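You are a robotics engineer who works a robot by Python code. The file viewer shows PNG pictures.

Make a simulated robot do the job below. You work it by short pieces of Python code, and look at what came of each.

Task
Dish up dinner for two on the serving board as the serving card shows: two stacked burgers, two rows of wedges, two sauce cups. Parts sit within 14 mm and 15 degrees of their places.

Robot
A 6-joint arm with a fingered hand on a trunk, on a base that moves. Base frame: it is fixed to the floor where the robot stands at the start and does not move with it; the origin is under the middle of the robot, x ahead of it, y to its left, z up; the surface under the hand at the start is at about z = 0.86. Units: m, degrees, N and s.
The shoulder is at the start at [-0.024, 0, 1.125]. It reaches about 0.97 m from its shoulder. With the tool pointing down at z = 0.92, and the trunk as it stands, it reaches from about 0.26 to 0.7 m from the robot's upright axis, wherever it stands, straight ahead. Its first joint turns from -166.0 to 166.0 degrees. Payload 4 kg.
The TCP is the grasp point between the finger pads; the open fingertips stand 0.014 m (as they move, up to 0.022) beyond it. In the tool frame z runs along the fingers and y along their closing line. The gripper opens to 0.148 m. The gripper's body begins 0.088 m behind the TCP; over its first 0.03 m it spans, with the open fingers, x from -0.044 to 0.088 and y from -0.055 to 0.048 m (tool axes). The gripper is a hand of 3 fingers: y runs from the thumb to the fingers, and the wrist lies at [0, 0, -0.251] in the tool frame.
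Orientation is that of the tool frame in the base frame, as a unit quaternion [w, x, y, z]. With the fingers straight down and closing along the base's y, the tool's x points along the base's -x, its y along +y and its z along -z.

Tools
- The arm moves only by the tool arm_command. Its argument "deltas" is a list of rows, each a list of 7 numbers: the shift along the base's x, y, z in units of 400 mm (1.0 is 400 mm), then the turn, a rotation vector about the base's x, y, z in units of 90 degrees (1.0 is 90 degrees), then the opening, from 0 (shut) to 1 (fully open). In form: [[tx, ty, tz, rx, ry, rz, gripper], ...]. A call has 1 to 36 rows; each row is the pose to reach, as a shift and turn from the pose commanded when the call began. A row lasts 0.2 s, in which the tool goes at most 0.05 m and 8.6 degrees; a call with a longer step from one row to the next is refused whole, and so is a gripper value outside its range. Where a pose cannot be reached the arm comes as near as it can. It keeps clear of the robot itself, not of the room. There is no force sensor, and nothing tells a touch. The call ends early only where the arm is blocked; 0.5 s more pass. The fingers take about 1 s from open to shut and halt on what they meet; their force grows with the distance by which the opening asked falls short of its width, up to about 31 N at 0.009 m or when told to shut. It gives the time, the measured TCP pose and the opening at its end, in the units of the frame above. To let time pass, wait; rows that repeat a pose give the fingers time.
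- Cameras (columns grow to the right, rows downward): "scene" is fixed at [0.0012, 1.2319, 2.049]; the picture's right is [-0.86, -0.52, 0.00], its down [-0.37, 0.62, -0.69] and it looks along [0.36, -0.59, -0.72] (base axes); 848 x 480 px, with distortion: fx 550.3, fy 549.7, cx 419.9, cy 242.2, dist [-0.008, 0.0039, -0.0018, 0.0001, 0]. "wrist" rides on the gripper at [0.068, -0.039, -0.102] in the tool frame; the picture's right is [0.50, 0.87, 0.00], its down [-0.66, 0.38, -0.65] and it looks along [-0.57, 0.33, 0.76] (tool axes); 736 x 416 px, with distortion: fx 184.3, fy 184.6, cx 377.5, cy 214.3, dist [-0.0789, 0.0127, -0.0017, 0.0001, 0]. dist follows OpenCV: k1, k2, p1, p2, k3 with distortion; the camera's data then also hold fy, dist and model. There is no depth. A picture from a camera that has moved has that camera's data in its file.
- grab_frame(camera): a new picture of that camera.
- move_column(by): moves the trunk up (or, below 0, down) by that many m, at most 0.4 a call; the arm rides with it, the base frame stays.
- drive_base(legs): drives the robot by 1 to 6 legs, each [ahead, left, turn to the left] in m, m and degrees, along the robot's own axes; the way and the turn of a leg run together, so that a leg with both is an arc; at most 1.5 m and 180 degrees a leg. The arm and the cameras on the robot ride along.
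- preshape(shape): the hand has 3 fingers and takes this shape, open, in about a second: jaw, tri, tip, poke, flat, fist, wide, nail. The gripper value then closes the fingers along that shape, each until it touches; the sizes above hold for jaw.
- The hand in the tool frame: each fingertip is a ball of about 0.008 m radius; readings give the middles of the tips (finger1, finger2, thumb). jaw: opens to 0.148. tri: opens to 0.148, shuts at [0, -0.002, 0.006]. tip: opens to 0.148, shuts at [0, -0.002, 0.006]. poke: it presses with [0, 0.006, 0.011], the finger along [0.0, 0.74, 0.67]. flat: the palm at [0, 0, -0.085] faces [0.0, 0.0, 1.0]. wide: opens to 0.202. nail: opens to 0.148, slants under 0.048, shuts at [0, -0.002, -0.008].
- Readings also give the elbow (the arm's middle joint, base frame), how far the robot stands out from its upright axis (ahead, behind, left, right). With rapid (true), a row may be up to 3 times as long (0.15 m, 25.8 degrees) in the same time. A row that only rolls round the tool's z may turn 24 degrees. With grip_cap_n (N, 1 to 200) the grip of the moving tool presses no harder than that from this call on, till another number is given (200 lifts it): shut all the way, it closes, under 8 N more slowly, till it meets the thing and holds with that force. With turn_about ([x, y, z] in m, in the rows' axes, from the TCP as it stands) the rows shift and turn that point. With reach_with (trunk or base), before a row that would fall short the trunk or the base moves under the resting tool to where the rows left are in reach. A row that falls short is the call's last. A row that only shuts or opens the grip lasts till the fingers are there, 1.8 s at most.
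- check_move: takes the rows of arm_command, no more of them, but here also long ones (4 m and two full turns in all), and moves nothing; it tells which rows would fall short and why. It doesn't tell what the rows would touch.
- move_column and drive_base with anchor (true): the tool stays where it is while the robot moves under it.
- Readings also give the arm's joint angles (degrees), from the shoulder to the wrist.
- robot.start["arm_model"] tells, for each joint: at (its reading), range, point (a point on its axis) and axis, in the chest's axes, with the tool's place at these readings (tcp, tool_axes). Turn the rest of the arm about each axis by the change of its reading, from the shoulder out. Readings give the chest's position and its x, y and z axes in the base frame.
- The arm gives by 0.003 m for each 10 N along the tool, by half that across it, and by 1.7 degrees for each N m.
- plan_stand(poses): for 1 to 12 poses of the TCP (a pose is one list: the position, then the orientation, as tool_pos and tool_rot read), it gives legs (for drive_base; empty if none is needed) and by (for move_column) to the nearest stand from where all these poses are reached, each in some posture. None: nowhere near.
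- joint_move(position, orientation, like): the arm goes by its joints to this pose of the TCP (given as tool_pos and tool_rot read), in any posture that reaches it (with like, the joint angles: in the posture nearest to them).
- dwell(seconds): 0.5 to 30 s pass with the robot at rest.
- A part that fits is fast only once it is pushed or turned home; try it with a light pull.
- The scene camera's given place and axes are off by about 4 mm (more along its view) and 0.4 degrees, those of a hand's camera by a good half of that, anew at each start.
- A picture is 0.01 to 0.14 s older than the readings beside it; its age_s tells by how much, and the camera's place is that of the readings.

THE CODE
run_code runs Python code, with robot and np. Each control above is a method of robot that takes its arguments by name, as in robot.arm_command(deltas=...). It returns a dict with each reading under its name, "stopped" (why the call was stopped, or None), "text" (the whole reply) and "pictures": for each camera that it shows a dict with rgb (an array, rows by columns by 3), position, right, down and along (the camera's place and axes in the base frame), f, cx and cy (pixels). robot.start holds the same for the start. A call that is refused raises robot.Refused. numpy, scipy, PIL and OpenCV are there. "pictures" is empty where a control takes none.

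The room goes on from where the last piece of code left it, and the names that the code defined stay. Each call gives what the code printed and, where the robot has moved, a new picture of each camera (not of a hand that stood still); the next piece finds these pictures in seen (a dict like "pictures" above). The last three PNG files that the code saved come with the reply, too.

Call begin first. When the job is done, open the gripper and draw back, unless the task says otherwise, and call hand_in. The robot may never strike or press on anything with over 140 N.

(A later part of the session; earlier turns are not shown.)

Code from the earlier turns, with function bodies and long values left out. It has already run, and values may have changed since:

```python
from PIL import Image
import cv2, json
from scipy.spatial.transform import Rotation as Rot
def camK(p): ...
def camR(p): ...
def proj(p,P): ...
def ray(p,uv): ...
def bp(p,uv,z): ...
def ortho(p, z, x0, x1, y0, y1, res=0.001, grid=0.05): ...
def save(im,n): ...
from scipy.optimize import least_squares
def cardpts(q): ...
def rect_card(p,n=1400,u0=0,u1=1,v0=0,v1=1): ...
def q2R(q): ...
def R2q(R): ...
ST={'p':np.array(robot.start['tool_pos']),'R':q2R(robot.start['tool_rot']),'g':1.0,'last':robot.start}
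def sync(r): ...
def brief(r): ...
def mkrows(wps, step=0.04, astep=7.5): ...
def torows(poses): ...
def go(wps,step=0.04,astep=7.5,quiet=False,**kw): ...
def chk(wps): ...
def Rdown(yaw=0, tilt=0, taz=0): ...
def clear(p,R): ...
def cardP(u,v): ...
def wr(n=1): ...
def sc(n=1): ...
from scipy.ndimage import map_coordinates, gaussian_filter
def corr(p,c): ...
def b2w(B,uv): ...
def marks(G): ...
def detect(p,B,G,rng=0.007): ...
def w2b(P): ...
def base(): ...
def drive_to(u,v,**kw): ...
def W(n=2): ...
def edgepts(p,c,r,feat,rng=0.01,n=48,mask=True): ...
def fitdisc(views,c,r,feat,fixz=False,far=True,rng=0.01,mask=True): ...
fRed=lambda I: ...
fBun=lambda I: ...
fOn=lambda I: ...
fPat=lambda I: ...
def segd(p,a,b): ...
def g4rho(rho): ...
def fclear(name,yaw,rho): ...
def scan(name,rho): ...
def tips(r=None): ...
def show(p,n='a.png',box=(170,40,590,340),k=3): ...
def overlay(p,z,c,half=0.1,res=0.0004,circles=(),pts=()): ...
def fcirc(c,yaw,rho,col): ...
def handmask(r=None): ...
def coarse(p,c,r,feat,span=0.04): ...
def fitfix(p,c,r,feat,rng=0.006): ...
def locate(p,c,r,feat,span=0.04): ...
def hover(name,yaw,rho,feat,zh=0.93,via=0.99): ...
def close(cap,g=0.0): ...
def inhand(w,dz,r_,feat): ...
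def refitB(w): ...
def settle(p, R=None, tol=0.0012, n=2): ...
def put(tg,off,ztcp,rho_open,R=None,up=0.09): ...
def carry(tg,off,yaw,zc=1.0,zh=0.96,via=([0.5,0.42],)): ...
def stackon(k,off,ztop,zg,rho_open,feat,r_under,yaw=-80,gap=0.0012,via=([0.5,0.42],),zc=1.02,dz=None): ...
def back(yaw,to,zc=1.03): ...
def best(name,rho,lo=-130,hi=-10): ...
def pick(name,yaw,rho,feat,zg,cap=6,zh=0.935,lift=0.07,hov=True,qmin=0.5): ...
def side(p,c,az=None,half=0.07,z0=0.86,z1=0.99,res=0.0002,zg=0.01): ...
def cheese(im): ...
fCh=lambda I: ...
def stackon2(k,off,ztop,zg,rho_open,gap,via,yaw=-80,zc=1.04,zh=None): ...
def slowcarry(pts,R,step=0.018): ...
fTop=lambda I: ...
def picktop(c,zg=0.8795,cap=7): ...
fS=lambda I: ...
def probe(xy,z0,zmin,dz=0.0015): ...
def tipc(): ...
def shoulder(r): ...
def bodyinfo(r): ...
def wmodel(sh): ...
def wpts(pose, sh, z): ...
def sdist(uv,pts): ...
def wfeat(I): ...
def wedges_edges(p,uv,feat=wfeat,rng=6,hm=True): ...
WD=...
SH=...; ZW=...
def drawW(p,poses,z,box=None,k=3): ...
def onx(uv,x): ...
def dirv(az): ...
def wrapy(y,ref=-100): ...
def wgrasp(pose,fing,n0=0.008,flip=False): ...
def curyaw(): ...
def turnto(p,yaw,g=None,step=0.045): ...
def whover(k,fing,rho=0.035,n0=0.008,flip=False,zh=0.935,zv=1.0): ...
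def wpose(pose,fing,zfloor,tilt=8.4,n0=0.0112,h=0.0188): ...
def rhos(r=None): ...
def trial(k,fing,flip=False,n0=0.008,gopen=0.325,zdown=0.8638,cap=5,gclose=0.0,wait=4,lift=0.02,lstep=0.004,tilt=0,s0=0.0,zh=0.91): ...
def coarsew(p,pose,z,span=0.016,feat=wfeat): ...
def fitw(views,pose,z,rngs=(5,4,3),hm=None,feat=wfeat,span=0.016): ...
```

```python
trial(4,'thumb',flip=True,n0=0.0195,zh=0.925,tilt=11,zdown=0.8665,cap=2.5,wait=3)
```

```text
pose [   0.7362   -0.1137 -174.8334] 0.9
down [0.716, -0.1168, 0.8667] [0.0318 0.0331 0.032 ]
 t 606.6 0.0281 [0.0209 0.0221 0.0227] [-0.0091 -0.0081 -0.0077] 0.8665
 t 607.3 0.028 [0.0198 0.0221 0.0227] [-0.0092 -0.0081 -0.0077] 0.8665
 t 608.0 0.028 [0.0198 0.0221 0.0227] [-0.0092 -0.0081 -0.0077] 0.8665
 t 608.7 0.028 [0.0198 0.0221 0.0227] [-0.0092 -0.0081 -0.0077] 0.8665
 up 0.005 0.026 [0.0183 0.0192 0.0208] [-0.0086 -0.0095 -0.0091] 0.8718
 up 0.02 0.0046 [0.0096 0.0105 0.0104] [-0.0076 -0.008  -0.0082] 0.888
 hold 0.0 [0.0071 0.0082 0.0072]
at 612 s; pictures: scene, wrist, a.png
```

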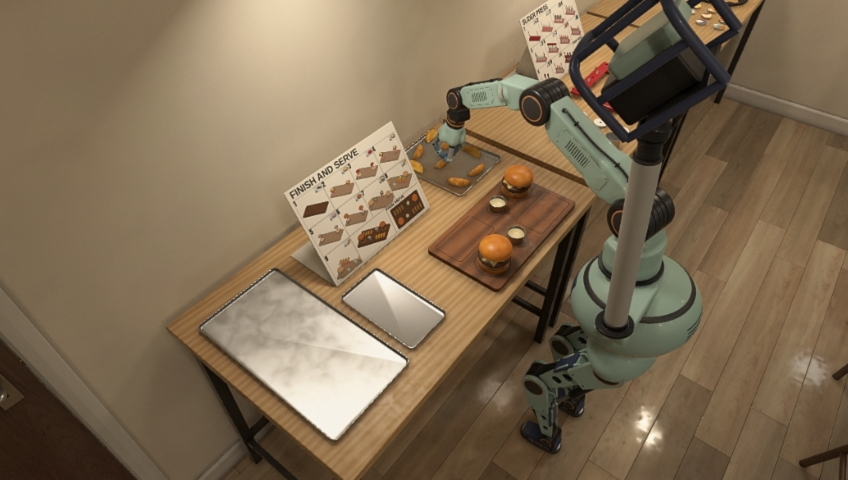

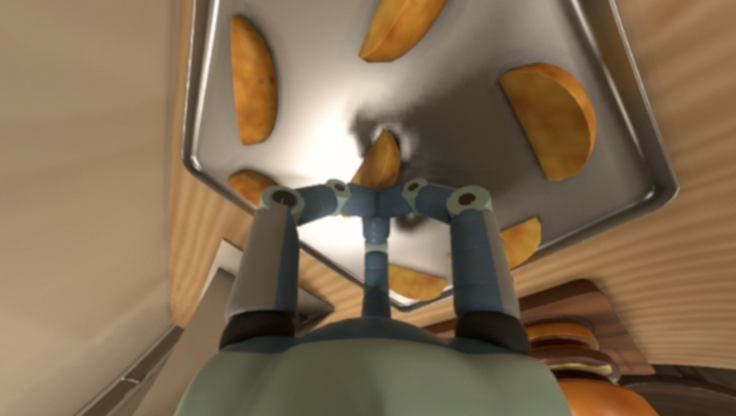

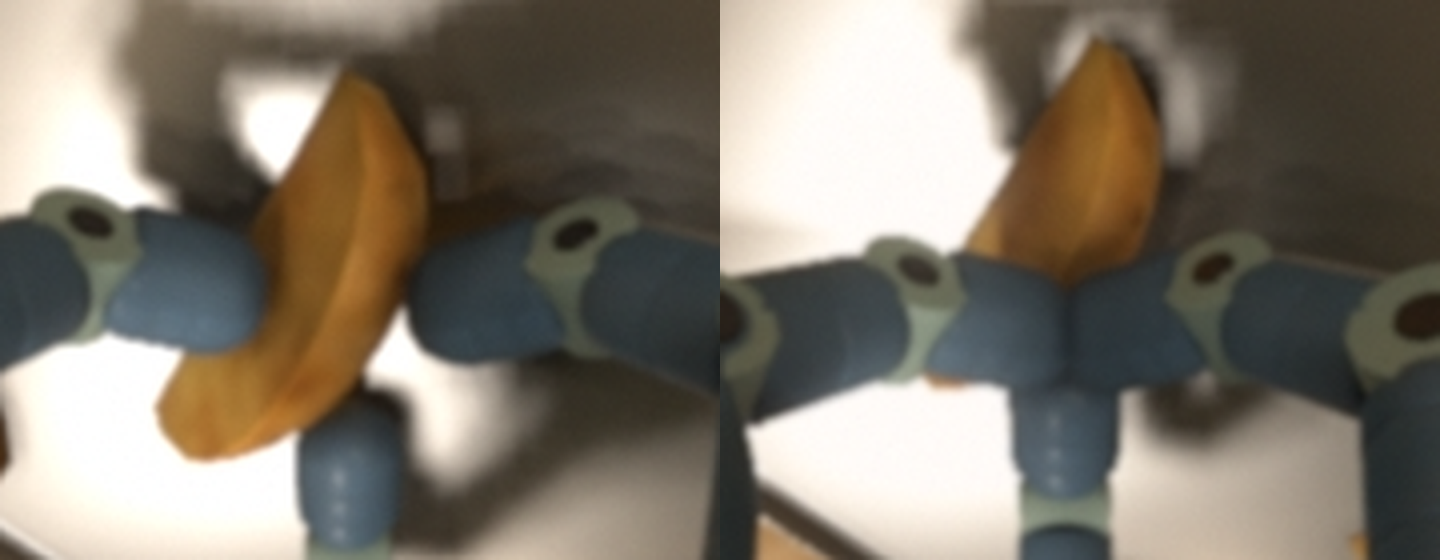

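```python
go([(np.r_[ST['p'][:2],0.945],Rdown(curyaw()),None,0.015)],quiet=True)
r=robot.preshape(shape='jaw'); ST['g']=1.0; ST['last']=r
trial(4,'thumb',flip=True,n0=0.021,gopen=g4rho(0.031),zh=0.935,tilt=9,zdown=0.8812,cap=4,wait=3)
```

```text
pose [   0.7393   -0.1146 -178.1776] 0.68
down [0.718, -0.1176, 0.8821] [0.031  0.0305 0.0307]
 t 622.6 0.0229 [0.0179 0.0196 0.0185] [0.0052 0.005  0.0056] 0.8824
 t 623.3 0.0226 [0.0179 0.019  0.0185] [0.0052 0.0056 0.0056] 0.8823
 t 624.0 0.0227 [0.0179 0.019  0.0185] [0.0052 0.0056 0.0056] 0.8822
 t 624.7 0.0227 [0.0179 0.019  0.0185] [0.0052 0.0056 0.0056] 0.8822
 up 0.005 0.023 [0.018  0.0187 0.0166] [0.0044 0.005  0.0056] 0.8871
 up 0.02 0.0075 [0.0123 0.013  0.0108] [0.0063 0.0058 0.0056] 0.9031
 hold 0.0 [0.0074 0.008  0.007 ]
at 628 s; pictures: scene, wrist, a.png
```

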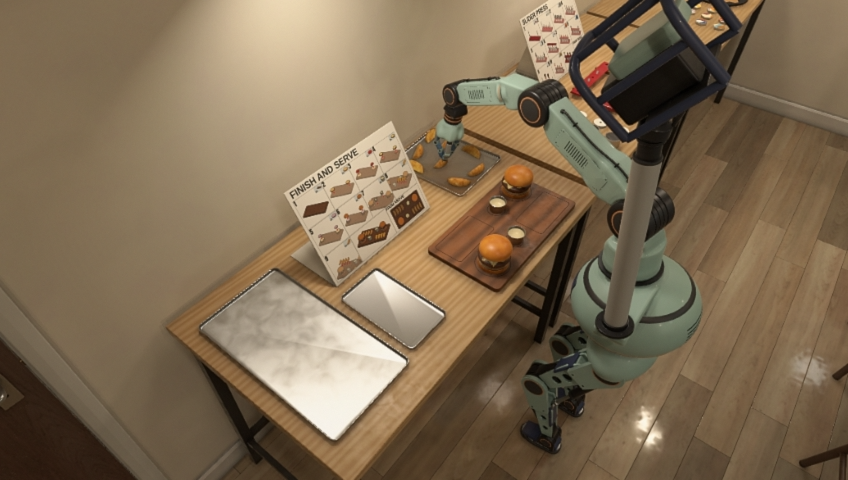

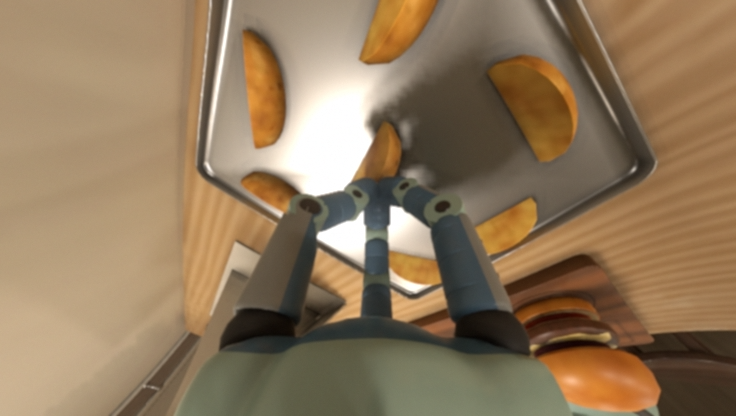

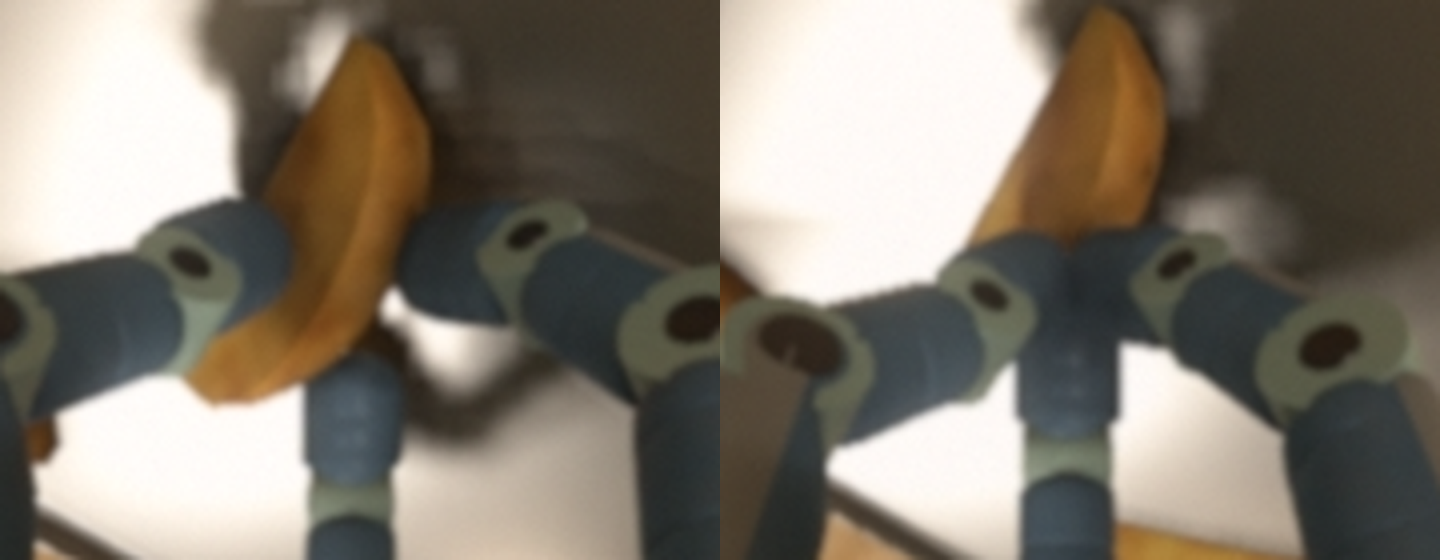

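```python
def trial(k,fing,flip=False,n0=0.008,gopen=0.325,zdown=0.8638,cap=5,gclose=0.0,wait=1,ups=(0.003,0.006,0.01,0.016),lstep=0.004,tilt=0,s0=0.0,zh=0.91,hold=5):
    go([(None,None,gopen)],quiet=True)
    if ST['p'][2]<zh: go([(np.r_[ST['p'][:2],zh],None,None,0.012)],quiet=True)
    p,yaw=wgrasp(WD[k],fing,n0,flip)
    turnto([p[0],p[1],zh+0.008],yaw)
    w=W(1); ps,q=fitw([w],WD[k],ZW); print('pose',ps,q)
    if q<0.6: show(w); raise RuntimeError('bad fit')
    WD[k]=ps; p,yaw=wgrasp(ps,fing,n0,flip); p=p+dirv(ps[2]-90)*s0
    R=Rdown(yaw,tilt,ps[2]+180)
    go([([p[0],p[1],zdown+0.035],R,None,0.01)],quiet=True); settle([p[0],p[1],zdown+0.032],n=1); xy=ST['p'][:2].copy()
    r=go([([xy[0],xy[1],zdown+0.005],None,None,0.008),([xy[0],xy[1],zdown],None,None,0.003)],quiet=True); print('down',r['tool_pos'],rhos(),tips()[:,2]-0.865)
    ims=[wr(1)]
    r=go([(None,None,gclose)],quiet=True,grip_cap_n=cap); print(' t',r['time'],r['grip_width'],rhos(),np.array(r['fingertips'])[:,2],r['tool_pos'][2])
    for i in range(wait):
        r=go([(None,None,None)]*3,quiet=True); print(' t',r['time'],r['grip_width'],rhos(),np.array(r['fingertips'])[:,2],r['tool_pos'][2])
    ims.append(wr(1))
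    p=ST['p'].copy()
    for dz in ups:
        r=go([(p+[0,0,dz],None,None,lstep)],quiet=True); print(' up',dz,r['time'],r['grip_width'],rhos(),np.array(r['fingertips'])[:,2],r['tool_pos'][2]); ims.append(wr(1))
    r=go([(None,None,None)]*hold,quiet=True); print(' hold',r['grip_width'],rhos())
    ims=[np.array(Image.fromarray(v['rgb']).crop((310,120,450,250)).resize((560,520),Image.LANCZOS)) for v in ims]
    while len(ims)<6: ims.append(ims[0]*0)
    save(np.vstack([np.hstack(ims[:3]),np.hstack(ims[3:6])]),'a.png')
trial(4,'thumb',flip=True,n0=0.022,gopen=g4rho(0.030),zh=0.935,tilt=9,zdown=0.879,cap=8)
```

```text
pose [   0.7386   -0.1162 -176.4057] 0.8
down [0.7156, -0.1195, 0.881] [0.0297 0.0298 0.0298] [0.0084 0.0074 0.015 ]
 t 635.4 0.0244 [0.0194 0.0208 0.0187] [0.0054 0.0044 0.006 ] 0.8802
 t 636.2 0.0247 [0.0194 0.0211 0.0187] [0.0046 0.005  0.006 ] 0.8802
 up 0.003 636.8 0.0238 [0.0184 0.0198 0.0183] [0.0051 0.0051 0.0058] 0.8825
 up 0.006 637.4 0.0243 [0.0179 0.0198 0.0159] [0.0057 0.0053 0.0054] 0.8873
 up 0.01 638.0 0.0246 [0.0167 0.0181 0.0141] [0.0043 0.0048 0.0044] 0.8889
 up 0.016 638.9 0.0168 [0.0097 0.0127 0.0115] [0.0038 0.0028 0.0043] 0.8937
 hold 0.0078 [0.0052 0.0102 0.0109]
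at 640 s; pictures: scene, wrist, a.png
```

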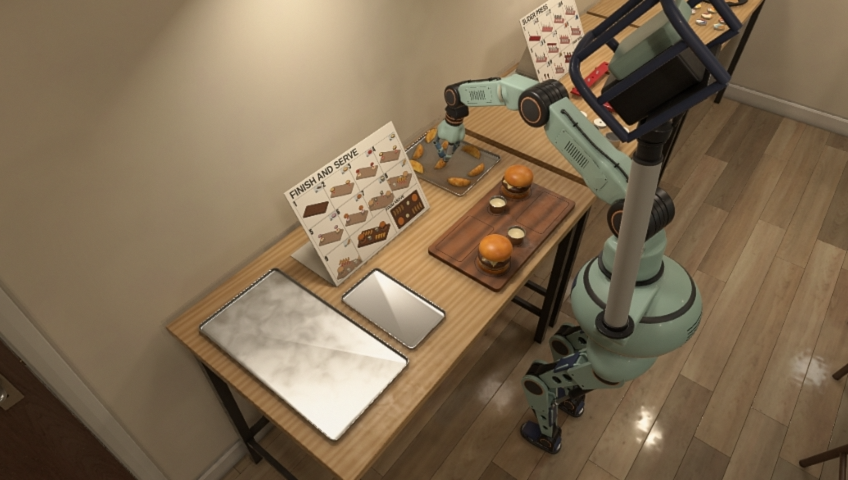

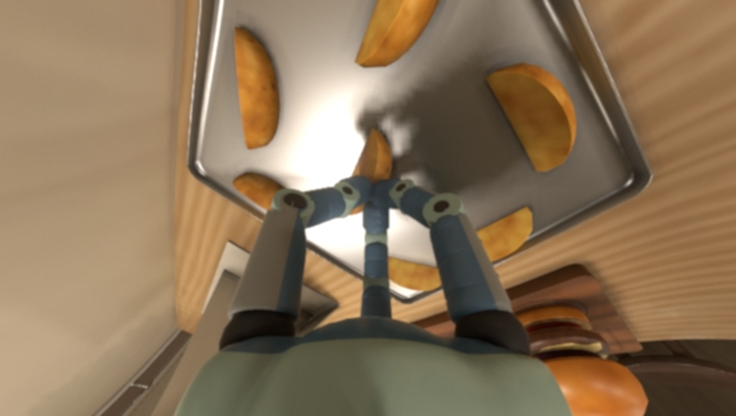

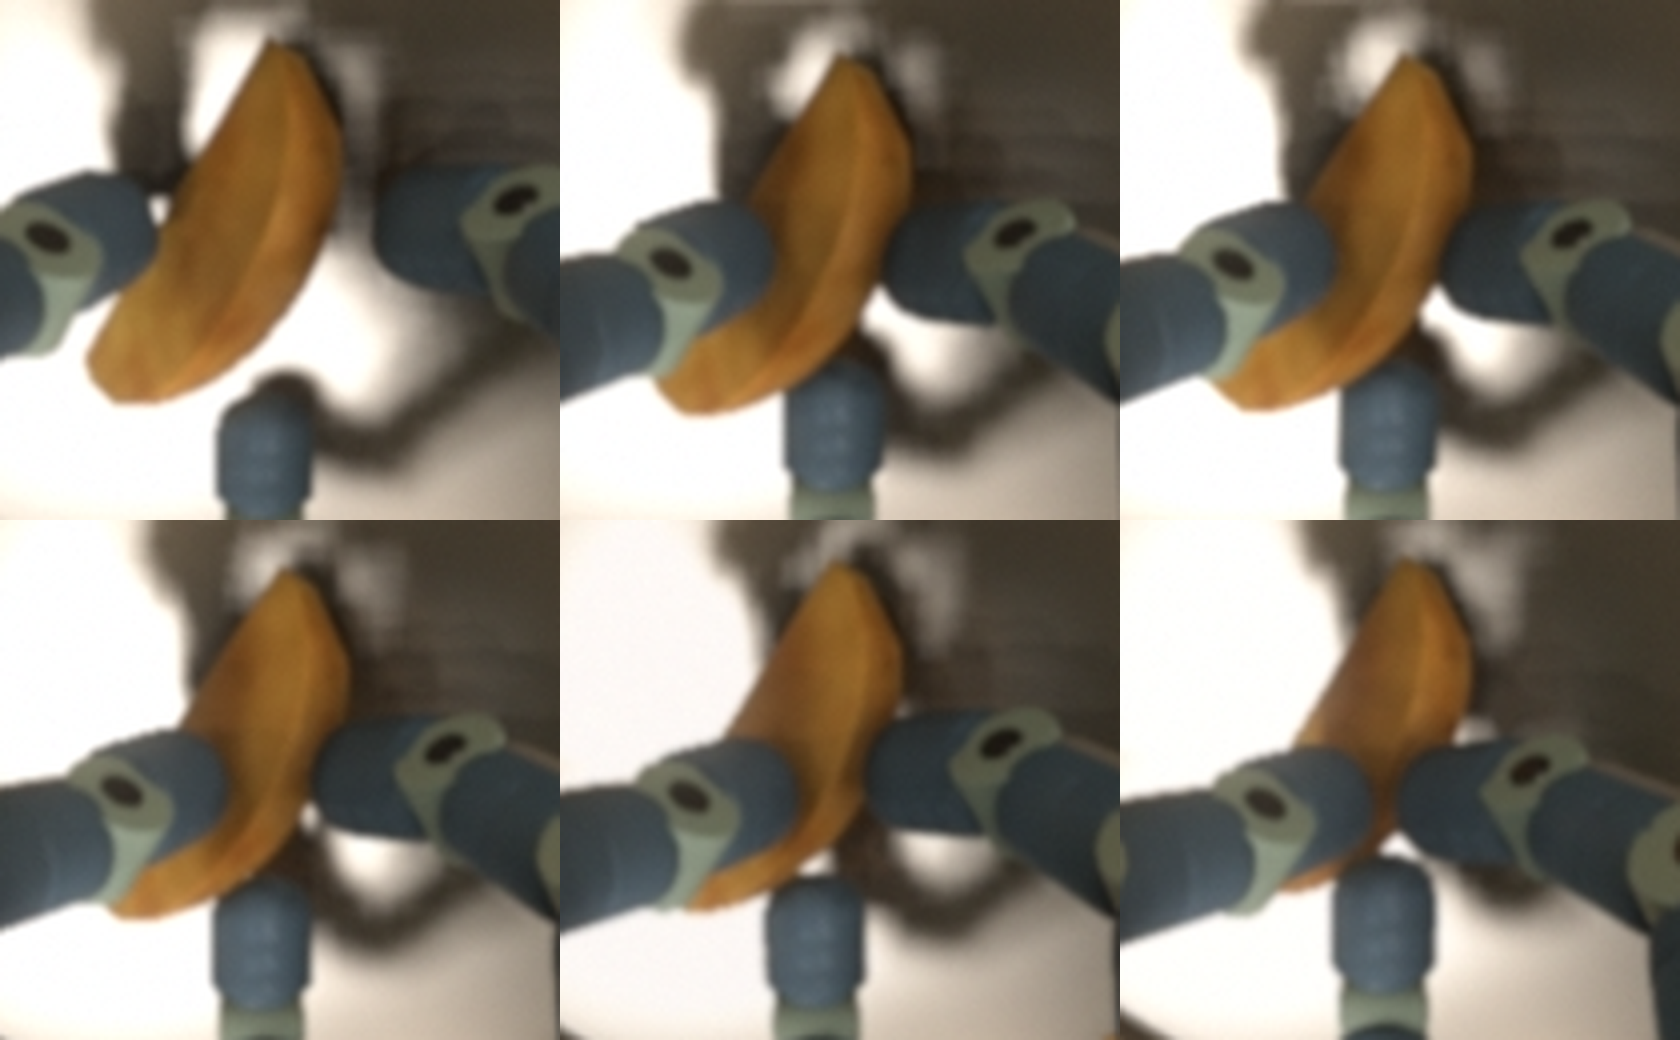

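```python
def setshape(s):
    if ST['last']['shape']!=s:
        go([(np.r_[ST['p'][:2],max(ST['p'][2],0.945)],Rdown(curyaw()),None,0.015)],quiet=True)
        r=robot.preshape(shape=s); ST['g']=1.0; ST['last']=r
def qtrial(k,shape,fing,flip,tilt,cap,press=0.001,gclose=0.0,n0=None,lift=0.012,lstep=0.006):
    setshape(shape); nail=shape=='nail'
    gopen=0.325 if nail else g4rho(0.030); rho=0.032 if nail else 0.030
    if n0 is None: n0=(0.02 if flip else 0.009)
    t=np.radians(tilt); low=(0.5*rho if flip else rho)*np.sin(t) if tilt>0 else -(rho if flip else 0.5*rho)*np.sin(t)
    zdown=(0.8643 if nail else 0.8788)+low-press
    go([(None,None,gopen)],quiet=True); zh=0.915 if nail else 0.93
    if ST['p'][2]<zh: go([(np.r_[ST['p'][:2],zh],None,None,0.015)],quiet=True)
    p,yaw=wgrasp(WD[k],fing,n0,flip)
    turnto([p[0],p[1],zh+0.005],yaw)
    w=W(1); ps,q=fitw([w],WD[k],ZW)
    if q<0.55: show(w); raise RuntimeError('bad fit')
    WD[k]=ps; p,yaw=wgrasp(ps,fing,n0,flip); R=Rdown(yaw,tilt,ps[2]+180)
    go([([p[0],p[1],zdown+0.033],R,None,0.012)],quiet=True); settle([p[0],p[1],zdown+0.03],n=1); xy=ST['p'][:2].copy()
    r=go([([xy[0],xy[1],zdown+0.005],None,None,0.009),([xy[0],xy[1],zdown],None,None,0.003)],quiet=True); z0=r['tool_pos'][2]; h0=tips()[:,2]-0.865
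    r=go([(None,None,gclose)],quiet=True,grip_cap_n=cap); r=go([(None,None,None)]*3,quiet=True); z1=r['tool_pos'][2]; r1=rhos(); h1=tips()[:,2]-0.865
    r=go([(ST['p']+[0,0,lift],None,None,lstep)],quiet=True); r2=rhos(); w=wr(1)
    r=go([(None,None,None)]*6,quiet=True); r3=rhos()
    ok=r3.sum()>r1.sum()-0.005
    print(shape,fing,'B' if flip else 'A','tilt',tilt,'cap',cap,'press',press,'| h0',(h0*1000).round(0),'h1',(h1*1000).round(0),'rho',(r1*1000).round(1),(r2*1000).round(1),(r3*1000).round(1),'OK' if ok else '',ps.round(3))
    return ok,w
res=[]
for a in [('jaw','thumb',True,5,4),('jaw','thumb',True,5,200),('jaw','thumb',True,0,10),('nail','thumb',True,6,5),('nail','thumb',True,3,200,0.003)]:
    ok,w=qtrial(4,*a); res.append(w)
    if ok: break
save(np.hstack([np.array(Image.fromarray(v['rgb']).crop((310,120,450,250)).resize((364,338),Image.LANCZOS)) for v in res]),'a.png')
```

```text
jaw thumb B tilt 5 cap 4 press 0.001 | h0 [ 7.  7. 11.] h1 [ 9.  9. 10.] rho [20.1 20.1 20. ] [15.4 15.8 15.3] [10.3 11.  12.3]  [   0.74    -0.111 -172.85 ]
jaw thumb B tilt 5 cap 200 press 0.001 | h0 [ 8.  8. 12.] h1 [ 9.  9. 11.] rho [19.  20.4 20. ] [12.4 11.7 13.1] [ 9.9 10.7 11.6]  [   0.743   -0.113 -169.677]
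jaw thumb B tilt 0 cap 10 press 0.001 | h0 [ 9.  9. 10.] h1 [10. 10. 10.] rho [21.  19.6 21. ] [14.6 12.3 14. ] [12.4 10.8 12.9]  [   0.746   -0.113 -165.944]
nail thumb B tilt 6 cap 5 press 0.001 | h0 [ 7.  7. 13.] h1 [11. 10. 14.] rho [19.8 20.7 23.5] [14.9 15.  18.4] [ 8.4 10.4 15.9]  [   0.748   -0.116 -163.221]
nail thumb B tilt 3 cap 200 press 0.003 | h0 [ 7.  8. 10.] h1 [7. 7. 8.] rho [22.7 23.4 24.4] [16.5 16.5 19.5] [13.7 13.1 17.6]  [   0.748   -0.116 -161.709]
at 693 s; pictures: scene, wrist, a.png
```

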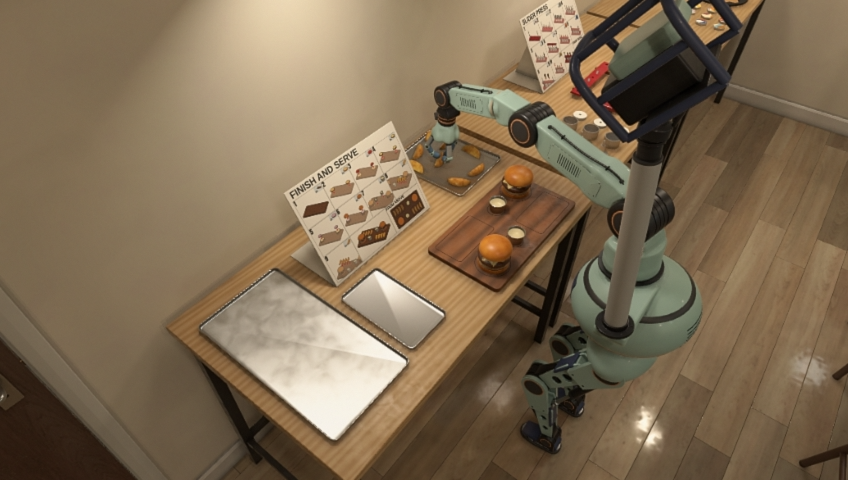

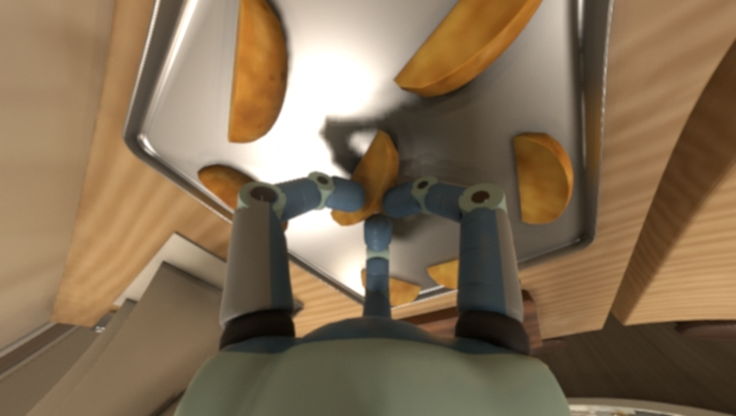

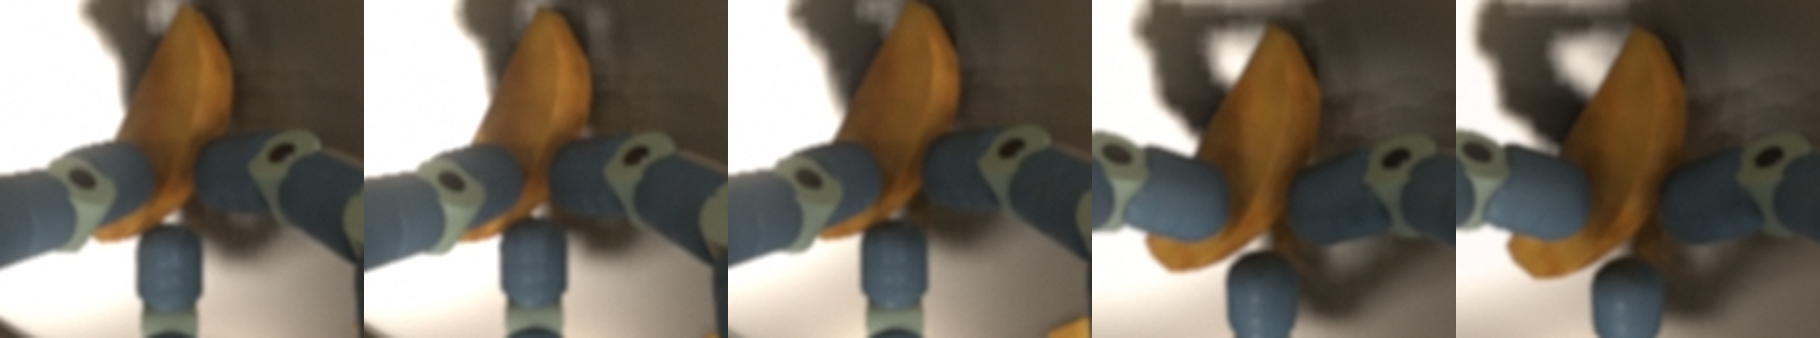

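```python
go([(None,None,0.325)],quiet=True); setshape('jaw')
def endtrial(k,n0=0.031,cap=10,tilt=0,press=0.0007,fing='thumb',ups=(0.004,0.012,0.02),gclose=0.0,rho=0.057):
    go([(None,None,g4rho(rho))],quiet=True)
    if ST['p'][2]<0.93: go([(np.r_[ST['p'][:2],0.93],None,None,0.015)],quiet=True)
    p,yaw=wgrasp(WD[k],fing,n0); turnto([p[0],p[1],0.935],yaw)
    w=W(1); ps,q=fitw([w],WD[k],ZW); print('pose',ps,q)
    if q<0.55: show(w); raise RuntimeError('bad fit')
    p,yaw=wgrasp(ps,fing,n0); R=Rdown(yaw,tilt,ps[2]); zdown=0.8788+0.5*rho*np.sin(np.radians(tilt))-press
    go([([p[0],p[1],zdown+0.025],R,None,0.012)],quiet=True); settle([p[0],p[1],zdown+0.02],n=1)
    w=W(2); ps,q=fitw([w],ps,ZW,span=0); print('pose',ps,q); WD[k]=ps
    p,yaw=wgrasp(ps,fing,n0); e=(np.array(ST['last']['tool_pos'])-ST['p'])[:2]; xy=p[:2]-e
    r=go([([xy[0],xy[1],zdown+0.005],Rdown(yaw,tilt,ps[2]),None,0.009),([xy[0],xy[1],zdown],None,None,0.003)],quiet=True); print('down',r['tool_pos'],p[:2],rhos(),tips()[:,2]-0.865)
    ims=[wr(1)]
    r=go([(None,None,gclose)],quiet=True,grip_cap_n=cap); print(' t',r['time'],r['grip_width'],rhos(),tips()[:,2]-0.865)
    r=go([(None,None,None)]*5,quiet=True); print(' t',r['time'],r['grip_width'],rhos(),tips()[:,2]-0.865); ims.append(wr(1))
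    p=ST['p'].copy()
    for dz in ups:
        r=go([(p+[0,0,dz],None,None,0.004)],quiet=True); print(' up',dz,r['time'],r['grip_width'],rhos()); ims.append(wr(1))
    r=go([(None,None,None)]*8,quiet=True); print(' hold',r['grip_width'],rhos()); ims.append(wr(1))
    ims=[np.array(Image.fromarray(v['rgb']).crop((290,110,490,270)).resize((600,480),Image.LANCZOS)) for v in ims]
    while len(ims)<6: ims.append(ims[0]*0)
    save(np.vstack([np.hstack(ims[:3]),np.hstack(ims[3:6])]),'a.png')
endtrial(4)
```

```text
pose [   0.7489   -0.1166 -163.2404] 1.0
pose [   0.7469   -0.1161 -162.0738] 0.96
down [0.7174, -0.1255, 0.8789] [ 0.7175 -0.1256] [0.0564 0.0559 0.0564] [0.0079 0.0083 0.0076]
 t 709.7 0.0423 [0.0511 0.0506 0.0065] [0.0089 0.008  0.0082]
 t 711.2 0.0124 [0.0247 0.0243 0.0041] [0.0084 0.0075 0.0077]
 up 0.004 711.9 0.004 [0.0158 0.0156 0.0041]
 up 0.012 712.8 0.0003 [0.0083 0.0078 0.005 ]
 up 0.02 713.6 0.0003 [0.0085 0.0077 0.0044]
 hold 0.0003 [0.0085 0.0077 0.0044]
at 715 s; pictures: scene, wrist, a.png
```

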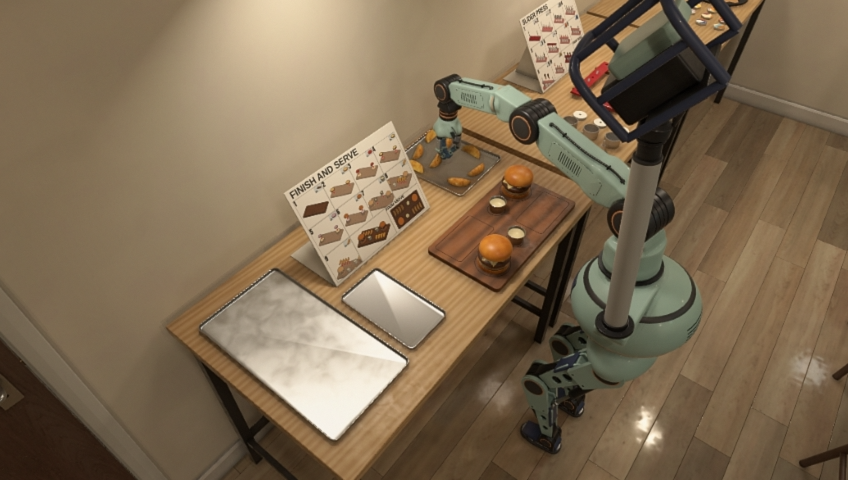

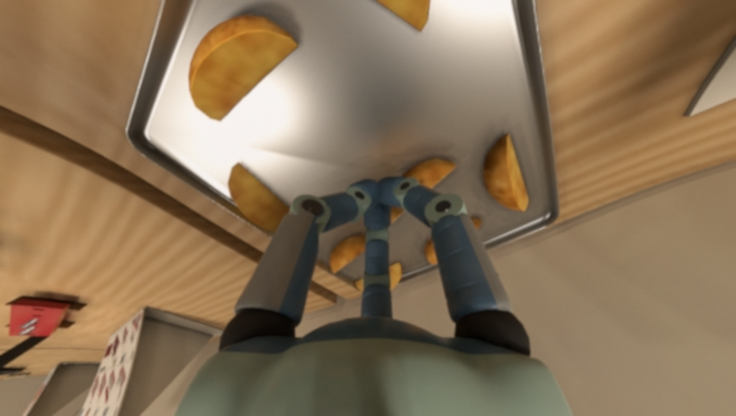

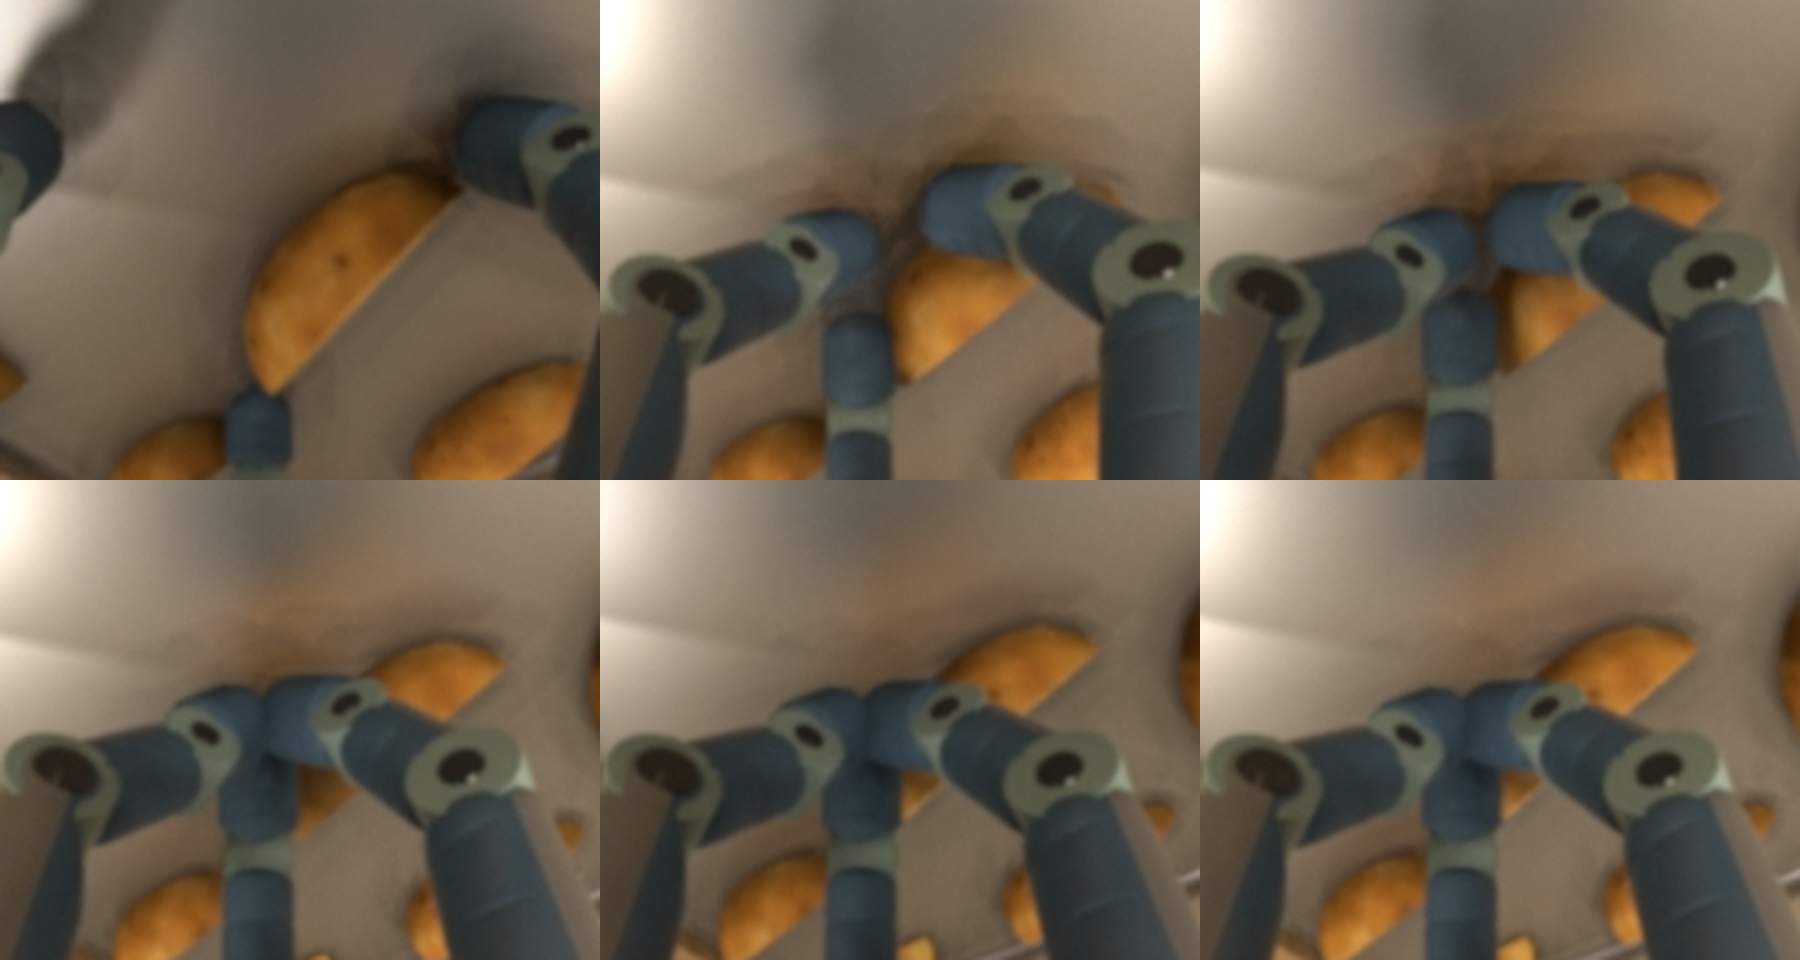

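```python
go([(np.r_[ST['p'][:2],0.95],None,None,0.015)],quiet=True); go([(None,None,g4rho(0.035))],quiet=True)
turnto([0.74,-0.12,0.96],-60); w=W(2); ps,q=fitw([w],[0.762,-0.11,-165],ZW); print(ps,q); WD[4]=ps
for k in (5,6,7): print(k,fitw([w],WD[k],ZW,span=0.008),WD[k])
go([([0.62,-0.05,1.02],None,None),([0.56,0.2,1.02],None,None),([0.58,0.37,1.0],Rdown(-37),None),([0.58,0.37,0.885],None,None,0.02)],quiet=True)
def st(tag):
    r=ST['last']; e=(np.array(r['tool_pos'])-ST['p'])*1000; a=np.degrees((q2R(r['tool_rot'])*ST['R'].inv()).as_rotvec())
    print(tag,'e',e.round(1),'rot',a.round(2),'tips',(np.array(r['fingertips'])*1000).round(1).tolist())
st('free')
go([([0.58,0.37,0.8715],None,None,0.004)],quiet=True); st('press')
go([([0.58,0.385,0.8715],None,None,0.003)],quiet=True); st('+y')
go([([0.58,0.37,0.8715],None,None,0.003)],quiet=True); st('-y')
go([([0.565,0.37,0.8715],None,None,0.003)],quiet=True); st('-x')
go([([0.58,0.37,0.8715],None,None,0.003)],quiet=True); st('+x')
go([([0.58,0.37,0.89],None,None,0.006)],quiet=True); st('free')
```

```text
!! off by 0.0141 6.3
time: 718.4
tool_pos: [0.7268, -0.124, 0.9571]
tool_rot: [-0.001, 0.547, 0.837, -0.001]
grip_width: 0.0538
shape: jaw
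fingertips: [[0.0298, 0.0171, 0.0055], [-0.0296, 0.017, 0.0062], [-0.0007, -0.0354, 0.0053]]
joint angles: [12.5, 72.2, 0.0, 8.5, 1.7, 92.1, -42.8]
elbow: [0.4026, -0.0116, 1.1589]
out of reach, approached as far as the arm can: row 2 (row 2: the arm is stretched; short by 0.013 m and 6.0 degrees)
joints allow a turn about the tool's z of: [210.0, -130.0]
trunk travel left (down, up): [-0.275, 0.042]
robot x, y, heading: [0.0704, 0.1098, -6.9]
stands out: [0.746, 0.277, 0.34, 0.26]
chest position: [0.0177, 0.1151, 1.131]
chest axes: [[0.9843, -0.1185, -0.1307], [0.1195, 0.9928, 0.0], [0.1298, -0.0156, 0.9914]]
Traceback (most recent call last):
  File "code80", line 3, in <module>
    turnto([0.74,-0.12,0.96],-60); w=W(2); ps,q=fitw([w],[0.762,-0.11,-165],ZW); print(ps,q); WD[4]=ps
    ~~~~~~^^^^^^^^^^^^^^^^^^^^^^^
  File "code66", line 21, in turnto
    return go([(p0+(p-p0)*(i+1)/n,Rdown(y0+(yaw-y0)*(i+1)/n),g) for i in range(n)],step=step,astep=8.4,quiet=True)
  File "code4", line 42, in go
    print('!! off by',round(e,4),round(ea,1)); print(r['text']); sync(r); raise RuntimeError('move fell short')
                                                                          ^^^^^^^^^^^^^^^^^^^^^^^^^^^^^^^^^^^^^
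RuntimeError: move fell short
at 718 s; pictures: scene, wrist
```

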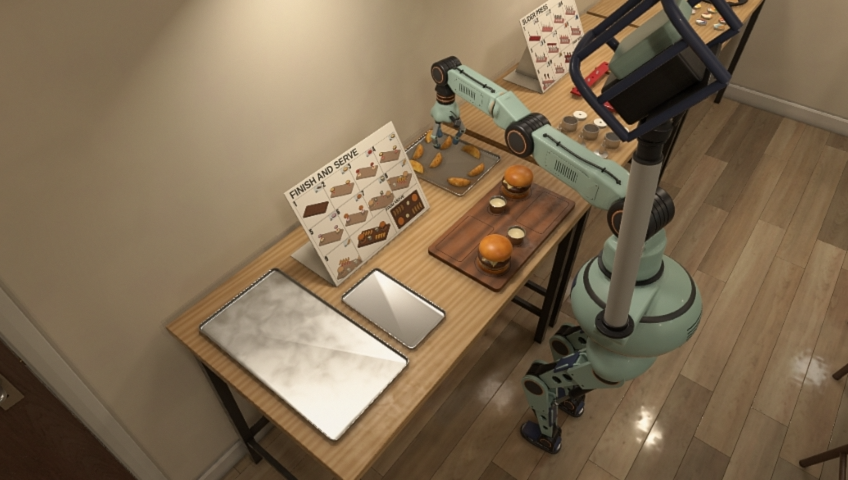

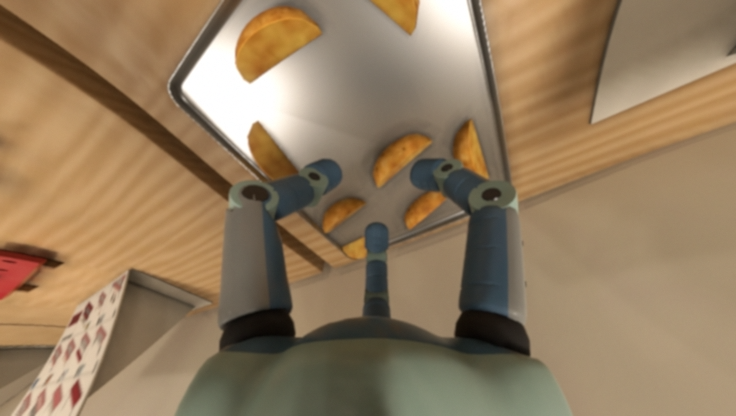

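```python
w=W(2); print(bp(w,[[400,157]],0.875))
go([([0.68,-0.11,0.98],Rdown(-60),None)])
w=W(2); ps,q=fitw([w],[0.775,-0.095,-160],ZW,span=0.02); print(ps,q); WD[4]=ps
for k in (5,6,7): print(k,fitw([w],WD[k],ZW,span=0.008),WD[k])
go([([0.62,-0.05,1.02],None,None),([0.56,0.2,1.02],None,None),([0.58,0.35,1.0],Rdown(-37),None),([0.58,0.35,0.885],None,None,0.02)],quiet=True)
def st(tag):
    r=ST['last']; e=(np.array(r['tool_pos'])-ST['p'])*1000; a=np.degrees((q2R(r['tool_rot'])*ST['R'].inv()).as_rotvec())
    print(tag,'e',e.round(1),'rot',a.round(2),'tips',(np.array(r['fingertips'])*1000).round(1).tolist())
st('free')
go([([0.58,0.35,0.872],None,None,0.004)],quiet=True); st('press')
go([([0.58,0.365,0.872],None,None,0.003)],quiet=True); st('+y')
go([([0.58,0.35,0.872],None,None,0.003)],quiet=True); st('-y')
go([([0.565,0.35,0.872],None,None,0.003)],quiet=True); st('-x')
go([([0.58,0.35,0.872],None,None,0.003)],quiet=True); st('+x')
go([([0.58,0.35,0.89],None,None,0.006)],quiet=True); st('free')
```

```text
[[ 0.742  -0.1059  0.875 ]]
t 719.6 pos [0.682, -0.1086, 0.9772] rot [0.0, 0.498, 0.867, 0.002] w 0.0542 j [12.7, 48.4, 0.0, 53.1, 1.9, 71.1, -50.2] stopped None
   err mm [ 2.   1.4 -2.8] deg 0.34
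[   0.7581   -0.1098 -168.5901] 0.72
5 (array([   0.7792,   -0.2154, -172.2962]), 0.98) [   0.7784   -0.2139 -173.3337]
6 (array([  0.7834,  -0.0379, -83.4405]), 0.28) [  0.7908  -0.0302 -90.8255]
7 (array([   0.8367,   -0.1157, -160.5783]), 1.0) [   0.836    -0.1149 -160.5968]
free e [-0.5  1.2 -1.6] rot [ 0.36 -0.    0.02] tips [[29.8, 17.1, 5.5], [-29.6, 17.0, 6.2], [-0.7, -35.4, 5.3]]
press e [0.9 2.  3. ] rot [0.25 0.04 0.02] tips [[29.8, 17.1, 5.5], [-30.0, 16.6, 5.2], [-0.7, -35.4, 5.3]]
+y e [ 0.9 -1.1  4. ] rot [-0.07 -0.22  0.28] tips [[29.5, 18.3, 6.1], [-30.5, 17.2, 6.1], [-0.7, -35.4, 5.3]]
-y e [1.9 2.2 3.7] rot [ 0.76 -0.25  0.28] tips [[32.4, 17.6, 6.6], [-28.7, 20.6, 6.5], [-0.7, -35.4, 5.3]]
-x e [3.1 1.  1.9] rot [ 0.11 -0.4   0.38] tips [[29.4, 17.9, 4.8], [-31.1, 15.1, 5.8], [0.6, -34.2, 5.1]]
+x e [0.2 2.1 2.1] rot [0.29 0.14 0.42] tips [[32.0, 15.6, 6.2], [-28.2, 17.2, 4.3], [-0.2, -35.6, 5.7]]
free e [ 1.2  0.9 -2.2] rot [ 0.11 -0.04  0.28] tips [[30.0, 18.7, 5.4], [-30.5, 17.8, 6.2], [0.5, -35.4, 5.9]]
at 732 s; pictures: scene, wrist
```

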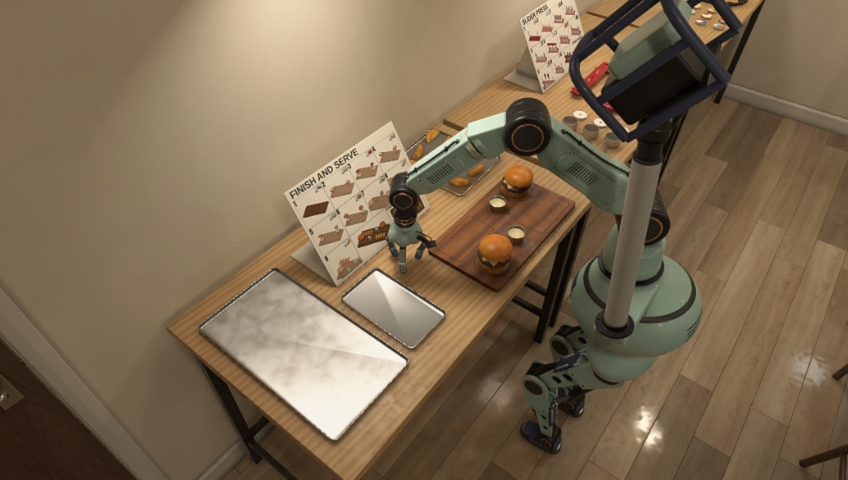

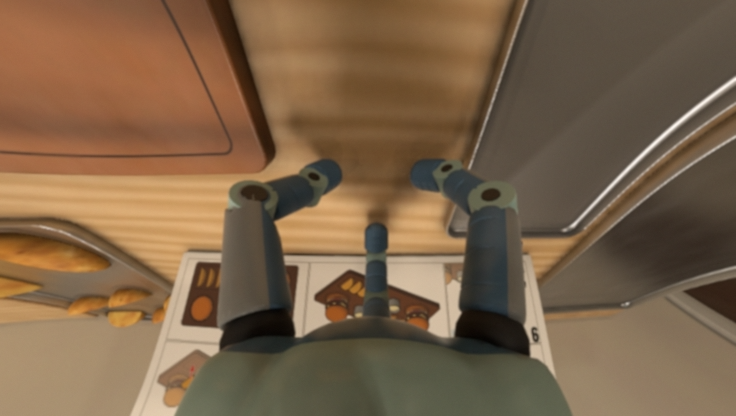

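```python
ST['p']=ST['p']+[0.001,0.001,-0.0018]
go([([0.58,0.35,1.03],None,None),([0.55,0.15,1.04],Rdown(-90),None),([0.6,-0.05,1.03],Rdown(-150),None)],astep=8.4)
drive_to(0.02,-0.285)
def resync(n=3):
    # average out the reading noise in my record of the commanded pose
    es=[];as_=[]; p=ST['p'].copy(); R=ST['R']
    for d in ([0.012,0,0],[0,0.012,0.006],[-0.006,-0.006,0.012],[0,0,0]):
        r=go([(p+d,None,None)],quiet=True); es.append(np.array(r['tool_pos'])-ST['p']); as_.append((q2R(r['tool_rot'])*ST['R'].inv()).as_rotvec())
    ST['p']=ST['p']+np.mean(es,0); ST['R']=Rot.from_rotvec(np.mean(as_,0))*ST['R']; print('resync',np.mean(es,0)*1000,np.degrees(np.mean(as_,0)))
resync()
def slide(k,to,fing='thumb',flip=True,n0=0.019):
    go([(None,None,g4rho(0.031))],quiet=True)
    p,yaw=wgrasp(WD[k],fing,n0,flip); turnto([p[0],p[1],max(ST['p'][2],0.94)],yaw); go([([p[0],p[1],0.93],None,None,0.02)],quiet=True)
    w=W(1); ps,q=fitw([w],WD[k],ZW); print(ps,q); assert q>0.55
    p,yaw=wgrasp(ps,fing,n0,flip)
    go([([p[0],p[1],0.91],Rdown(yaw),None,0.012),([p[0],p[1],0.8805],None,None,0.008)],quiet=True)
    go([(None,None,g4rho(0.0215))],quiet=True,grip_cap_n=3)
    p,yaw=wgrasp(to,fing,n0,flip); go([([p[0],p[1],0.8805],Rdown(yaw),None,0.008)],astep=4,quiet=True)
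    go([(None,None,g4rho(0.031))],quiet=True); go([([p[0],p[1],0.93],None,None,0.012)],quiet=True)
    w=W(1); ps,q=fitw([w],to,ZW); print('now',ps,q); WD[k]=ps
slide(4,np.array([0.715,-0.122,-160]))
```

```text
t 736.8 pos [0.6006, -0.0489, 1.0307] rot [0.002, 0.966, 0.259, 0.001] w 0.0544 j [9.6, 28.5, 0.0, 81.5, 1.4, 62.4, 43.0] stopped None
   err mm [0.6 1.1 0.7] deg 0.26
leg [ 0.049 -0.022  0.   ] base [0.1186, 0.0773, -6.8] uv [[ 0.024 -0.282]] stopped None tool [0.6456, -0.0755, 1.0297] w 0.0544 t 738.2
resync [0.4  0.   0.45] [0.0051 0.0904 0.0701]
[   0.7602   -0.1089 -170.4841] 0.74
now [   0.7167   -0.1224 -157.7517] 0.9
at 753 s; pictures: scene, wrist
```

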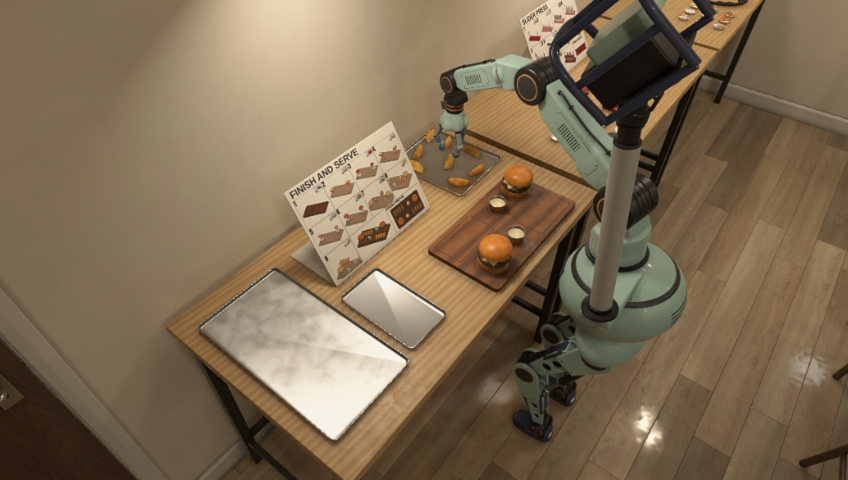

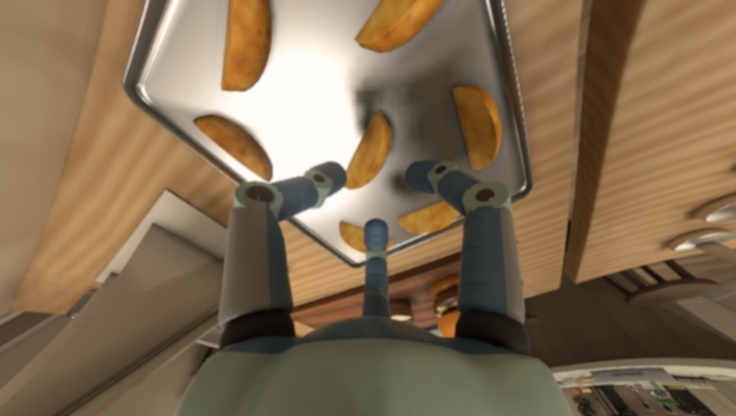

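```python
res=[]
for a,kw in [(('jaw','thumb',True,7,10,0.003),{}),(('jaw','thumb',True,12,10,0.003),{}),(('jaw','thumb',True,15,10,0.002),dict(n0=0.010)),(('nail','thumb',True,8,10,0.003),{}),(('nail','thumb',True,15,5,0.002),{})]:
    ok,w=qtrial(4,*a,**kw); res.append(w)
    if ok: break
save(np.hstack([np.array(Image.fromarray(v['rgb']).crop((310,120,450,250)).resize((364,338),Image.LANCZOS)) for v in res]),'a.png')
```

```text
jaw thumb B tilt 7 cap 10 press 0.003 | h0 [ 9.  8. 14.] h1 [ 9.  9. 10.] rho [21.7 19.9 19.9] [15.1 15.8 15.2] [12.8 14.4 13.8]  [   0.719   -0.122 -156.685]
jaw thumb B tilt 12 cap 10 press 0.003 | h0 [ 9. 10. 18.] h1 [ 9. 10. 14.] rho [20.8 19.7 19.4] [14.3 13.9 13. ] [14.3 13.3 11.2]  [   0.72    -0.12  -156.273]
jaw thumb B tilt 15 cap 10 press 0.002 | h0 [ 9.  9. 20.] h1 [12. 10. 17.] rho [18.8 20.5 18.6] [12.9 14.9 12. ] [ 6.2  5.8 15.3]  [   0.723   -0.122 -156.917]
nail thumb B tilt 8 cap 10 press 0.003 | h0 [ 9.  9. 14.] h1 [ 8.  8. 12.] rho [20.9 21.8 23.7] [15.8 16.1 19.4] [11.5 13.  17.2]  [   0.739   -0.115 -154.196]
nail thumb B tilt 15 cap 5 press 0.002 | h0 [ 7.  7. 19.] h1 [ 9.  7. 15.] rho [18.1 19.1 23.6] [15.4 14.9 16.5] [ 7.2  6.6 17.4]  [   0.742   -0.117 -152.552]
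at 806 s; pictures: scene, wrist, a.png
```

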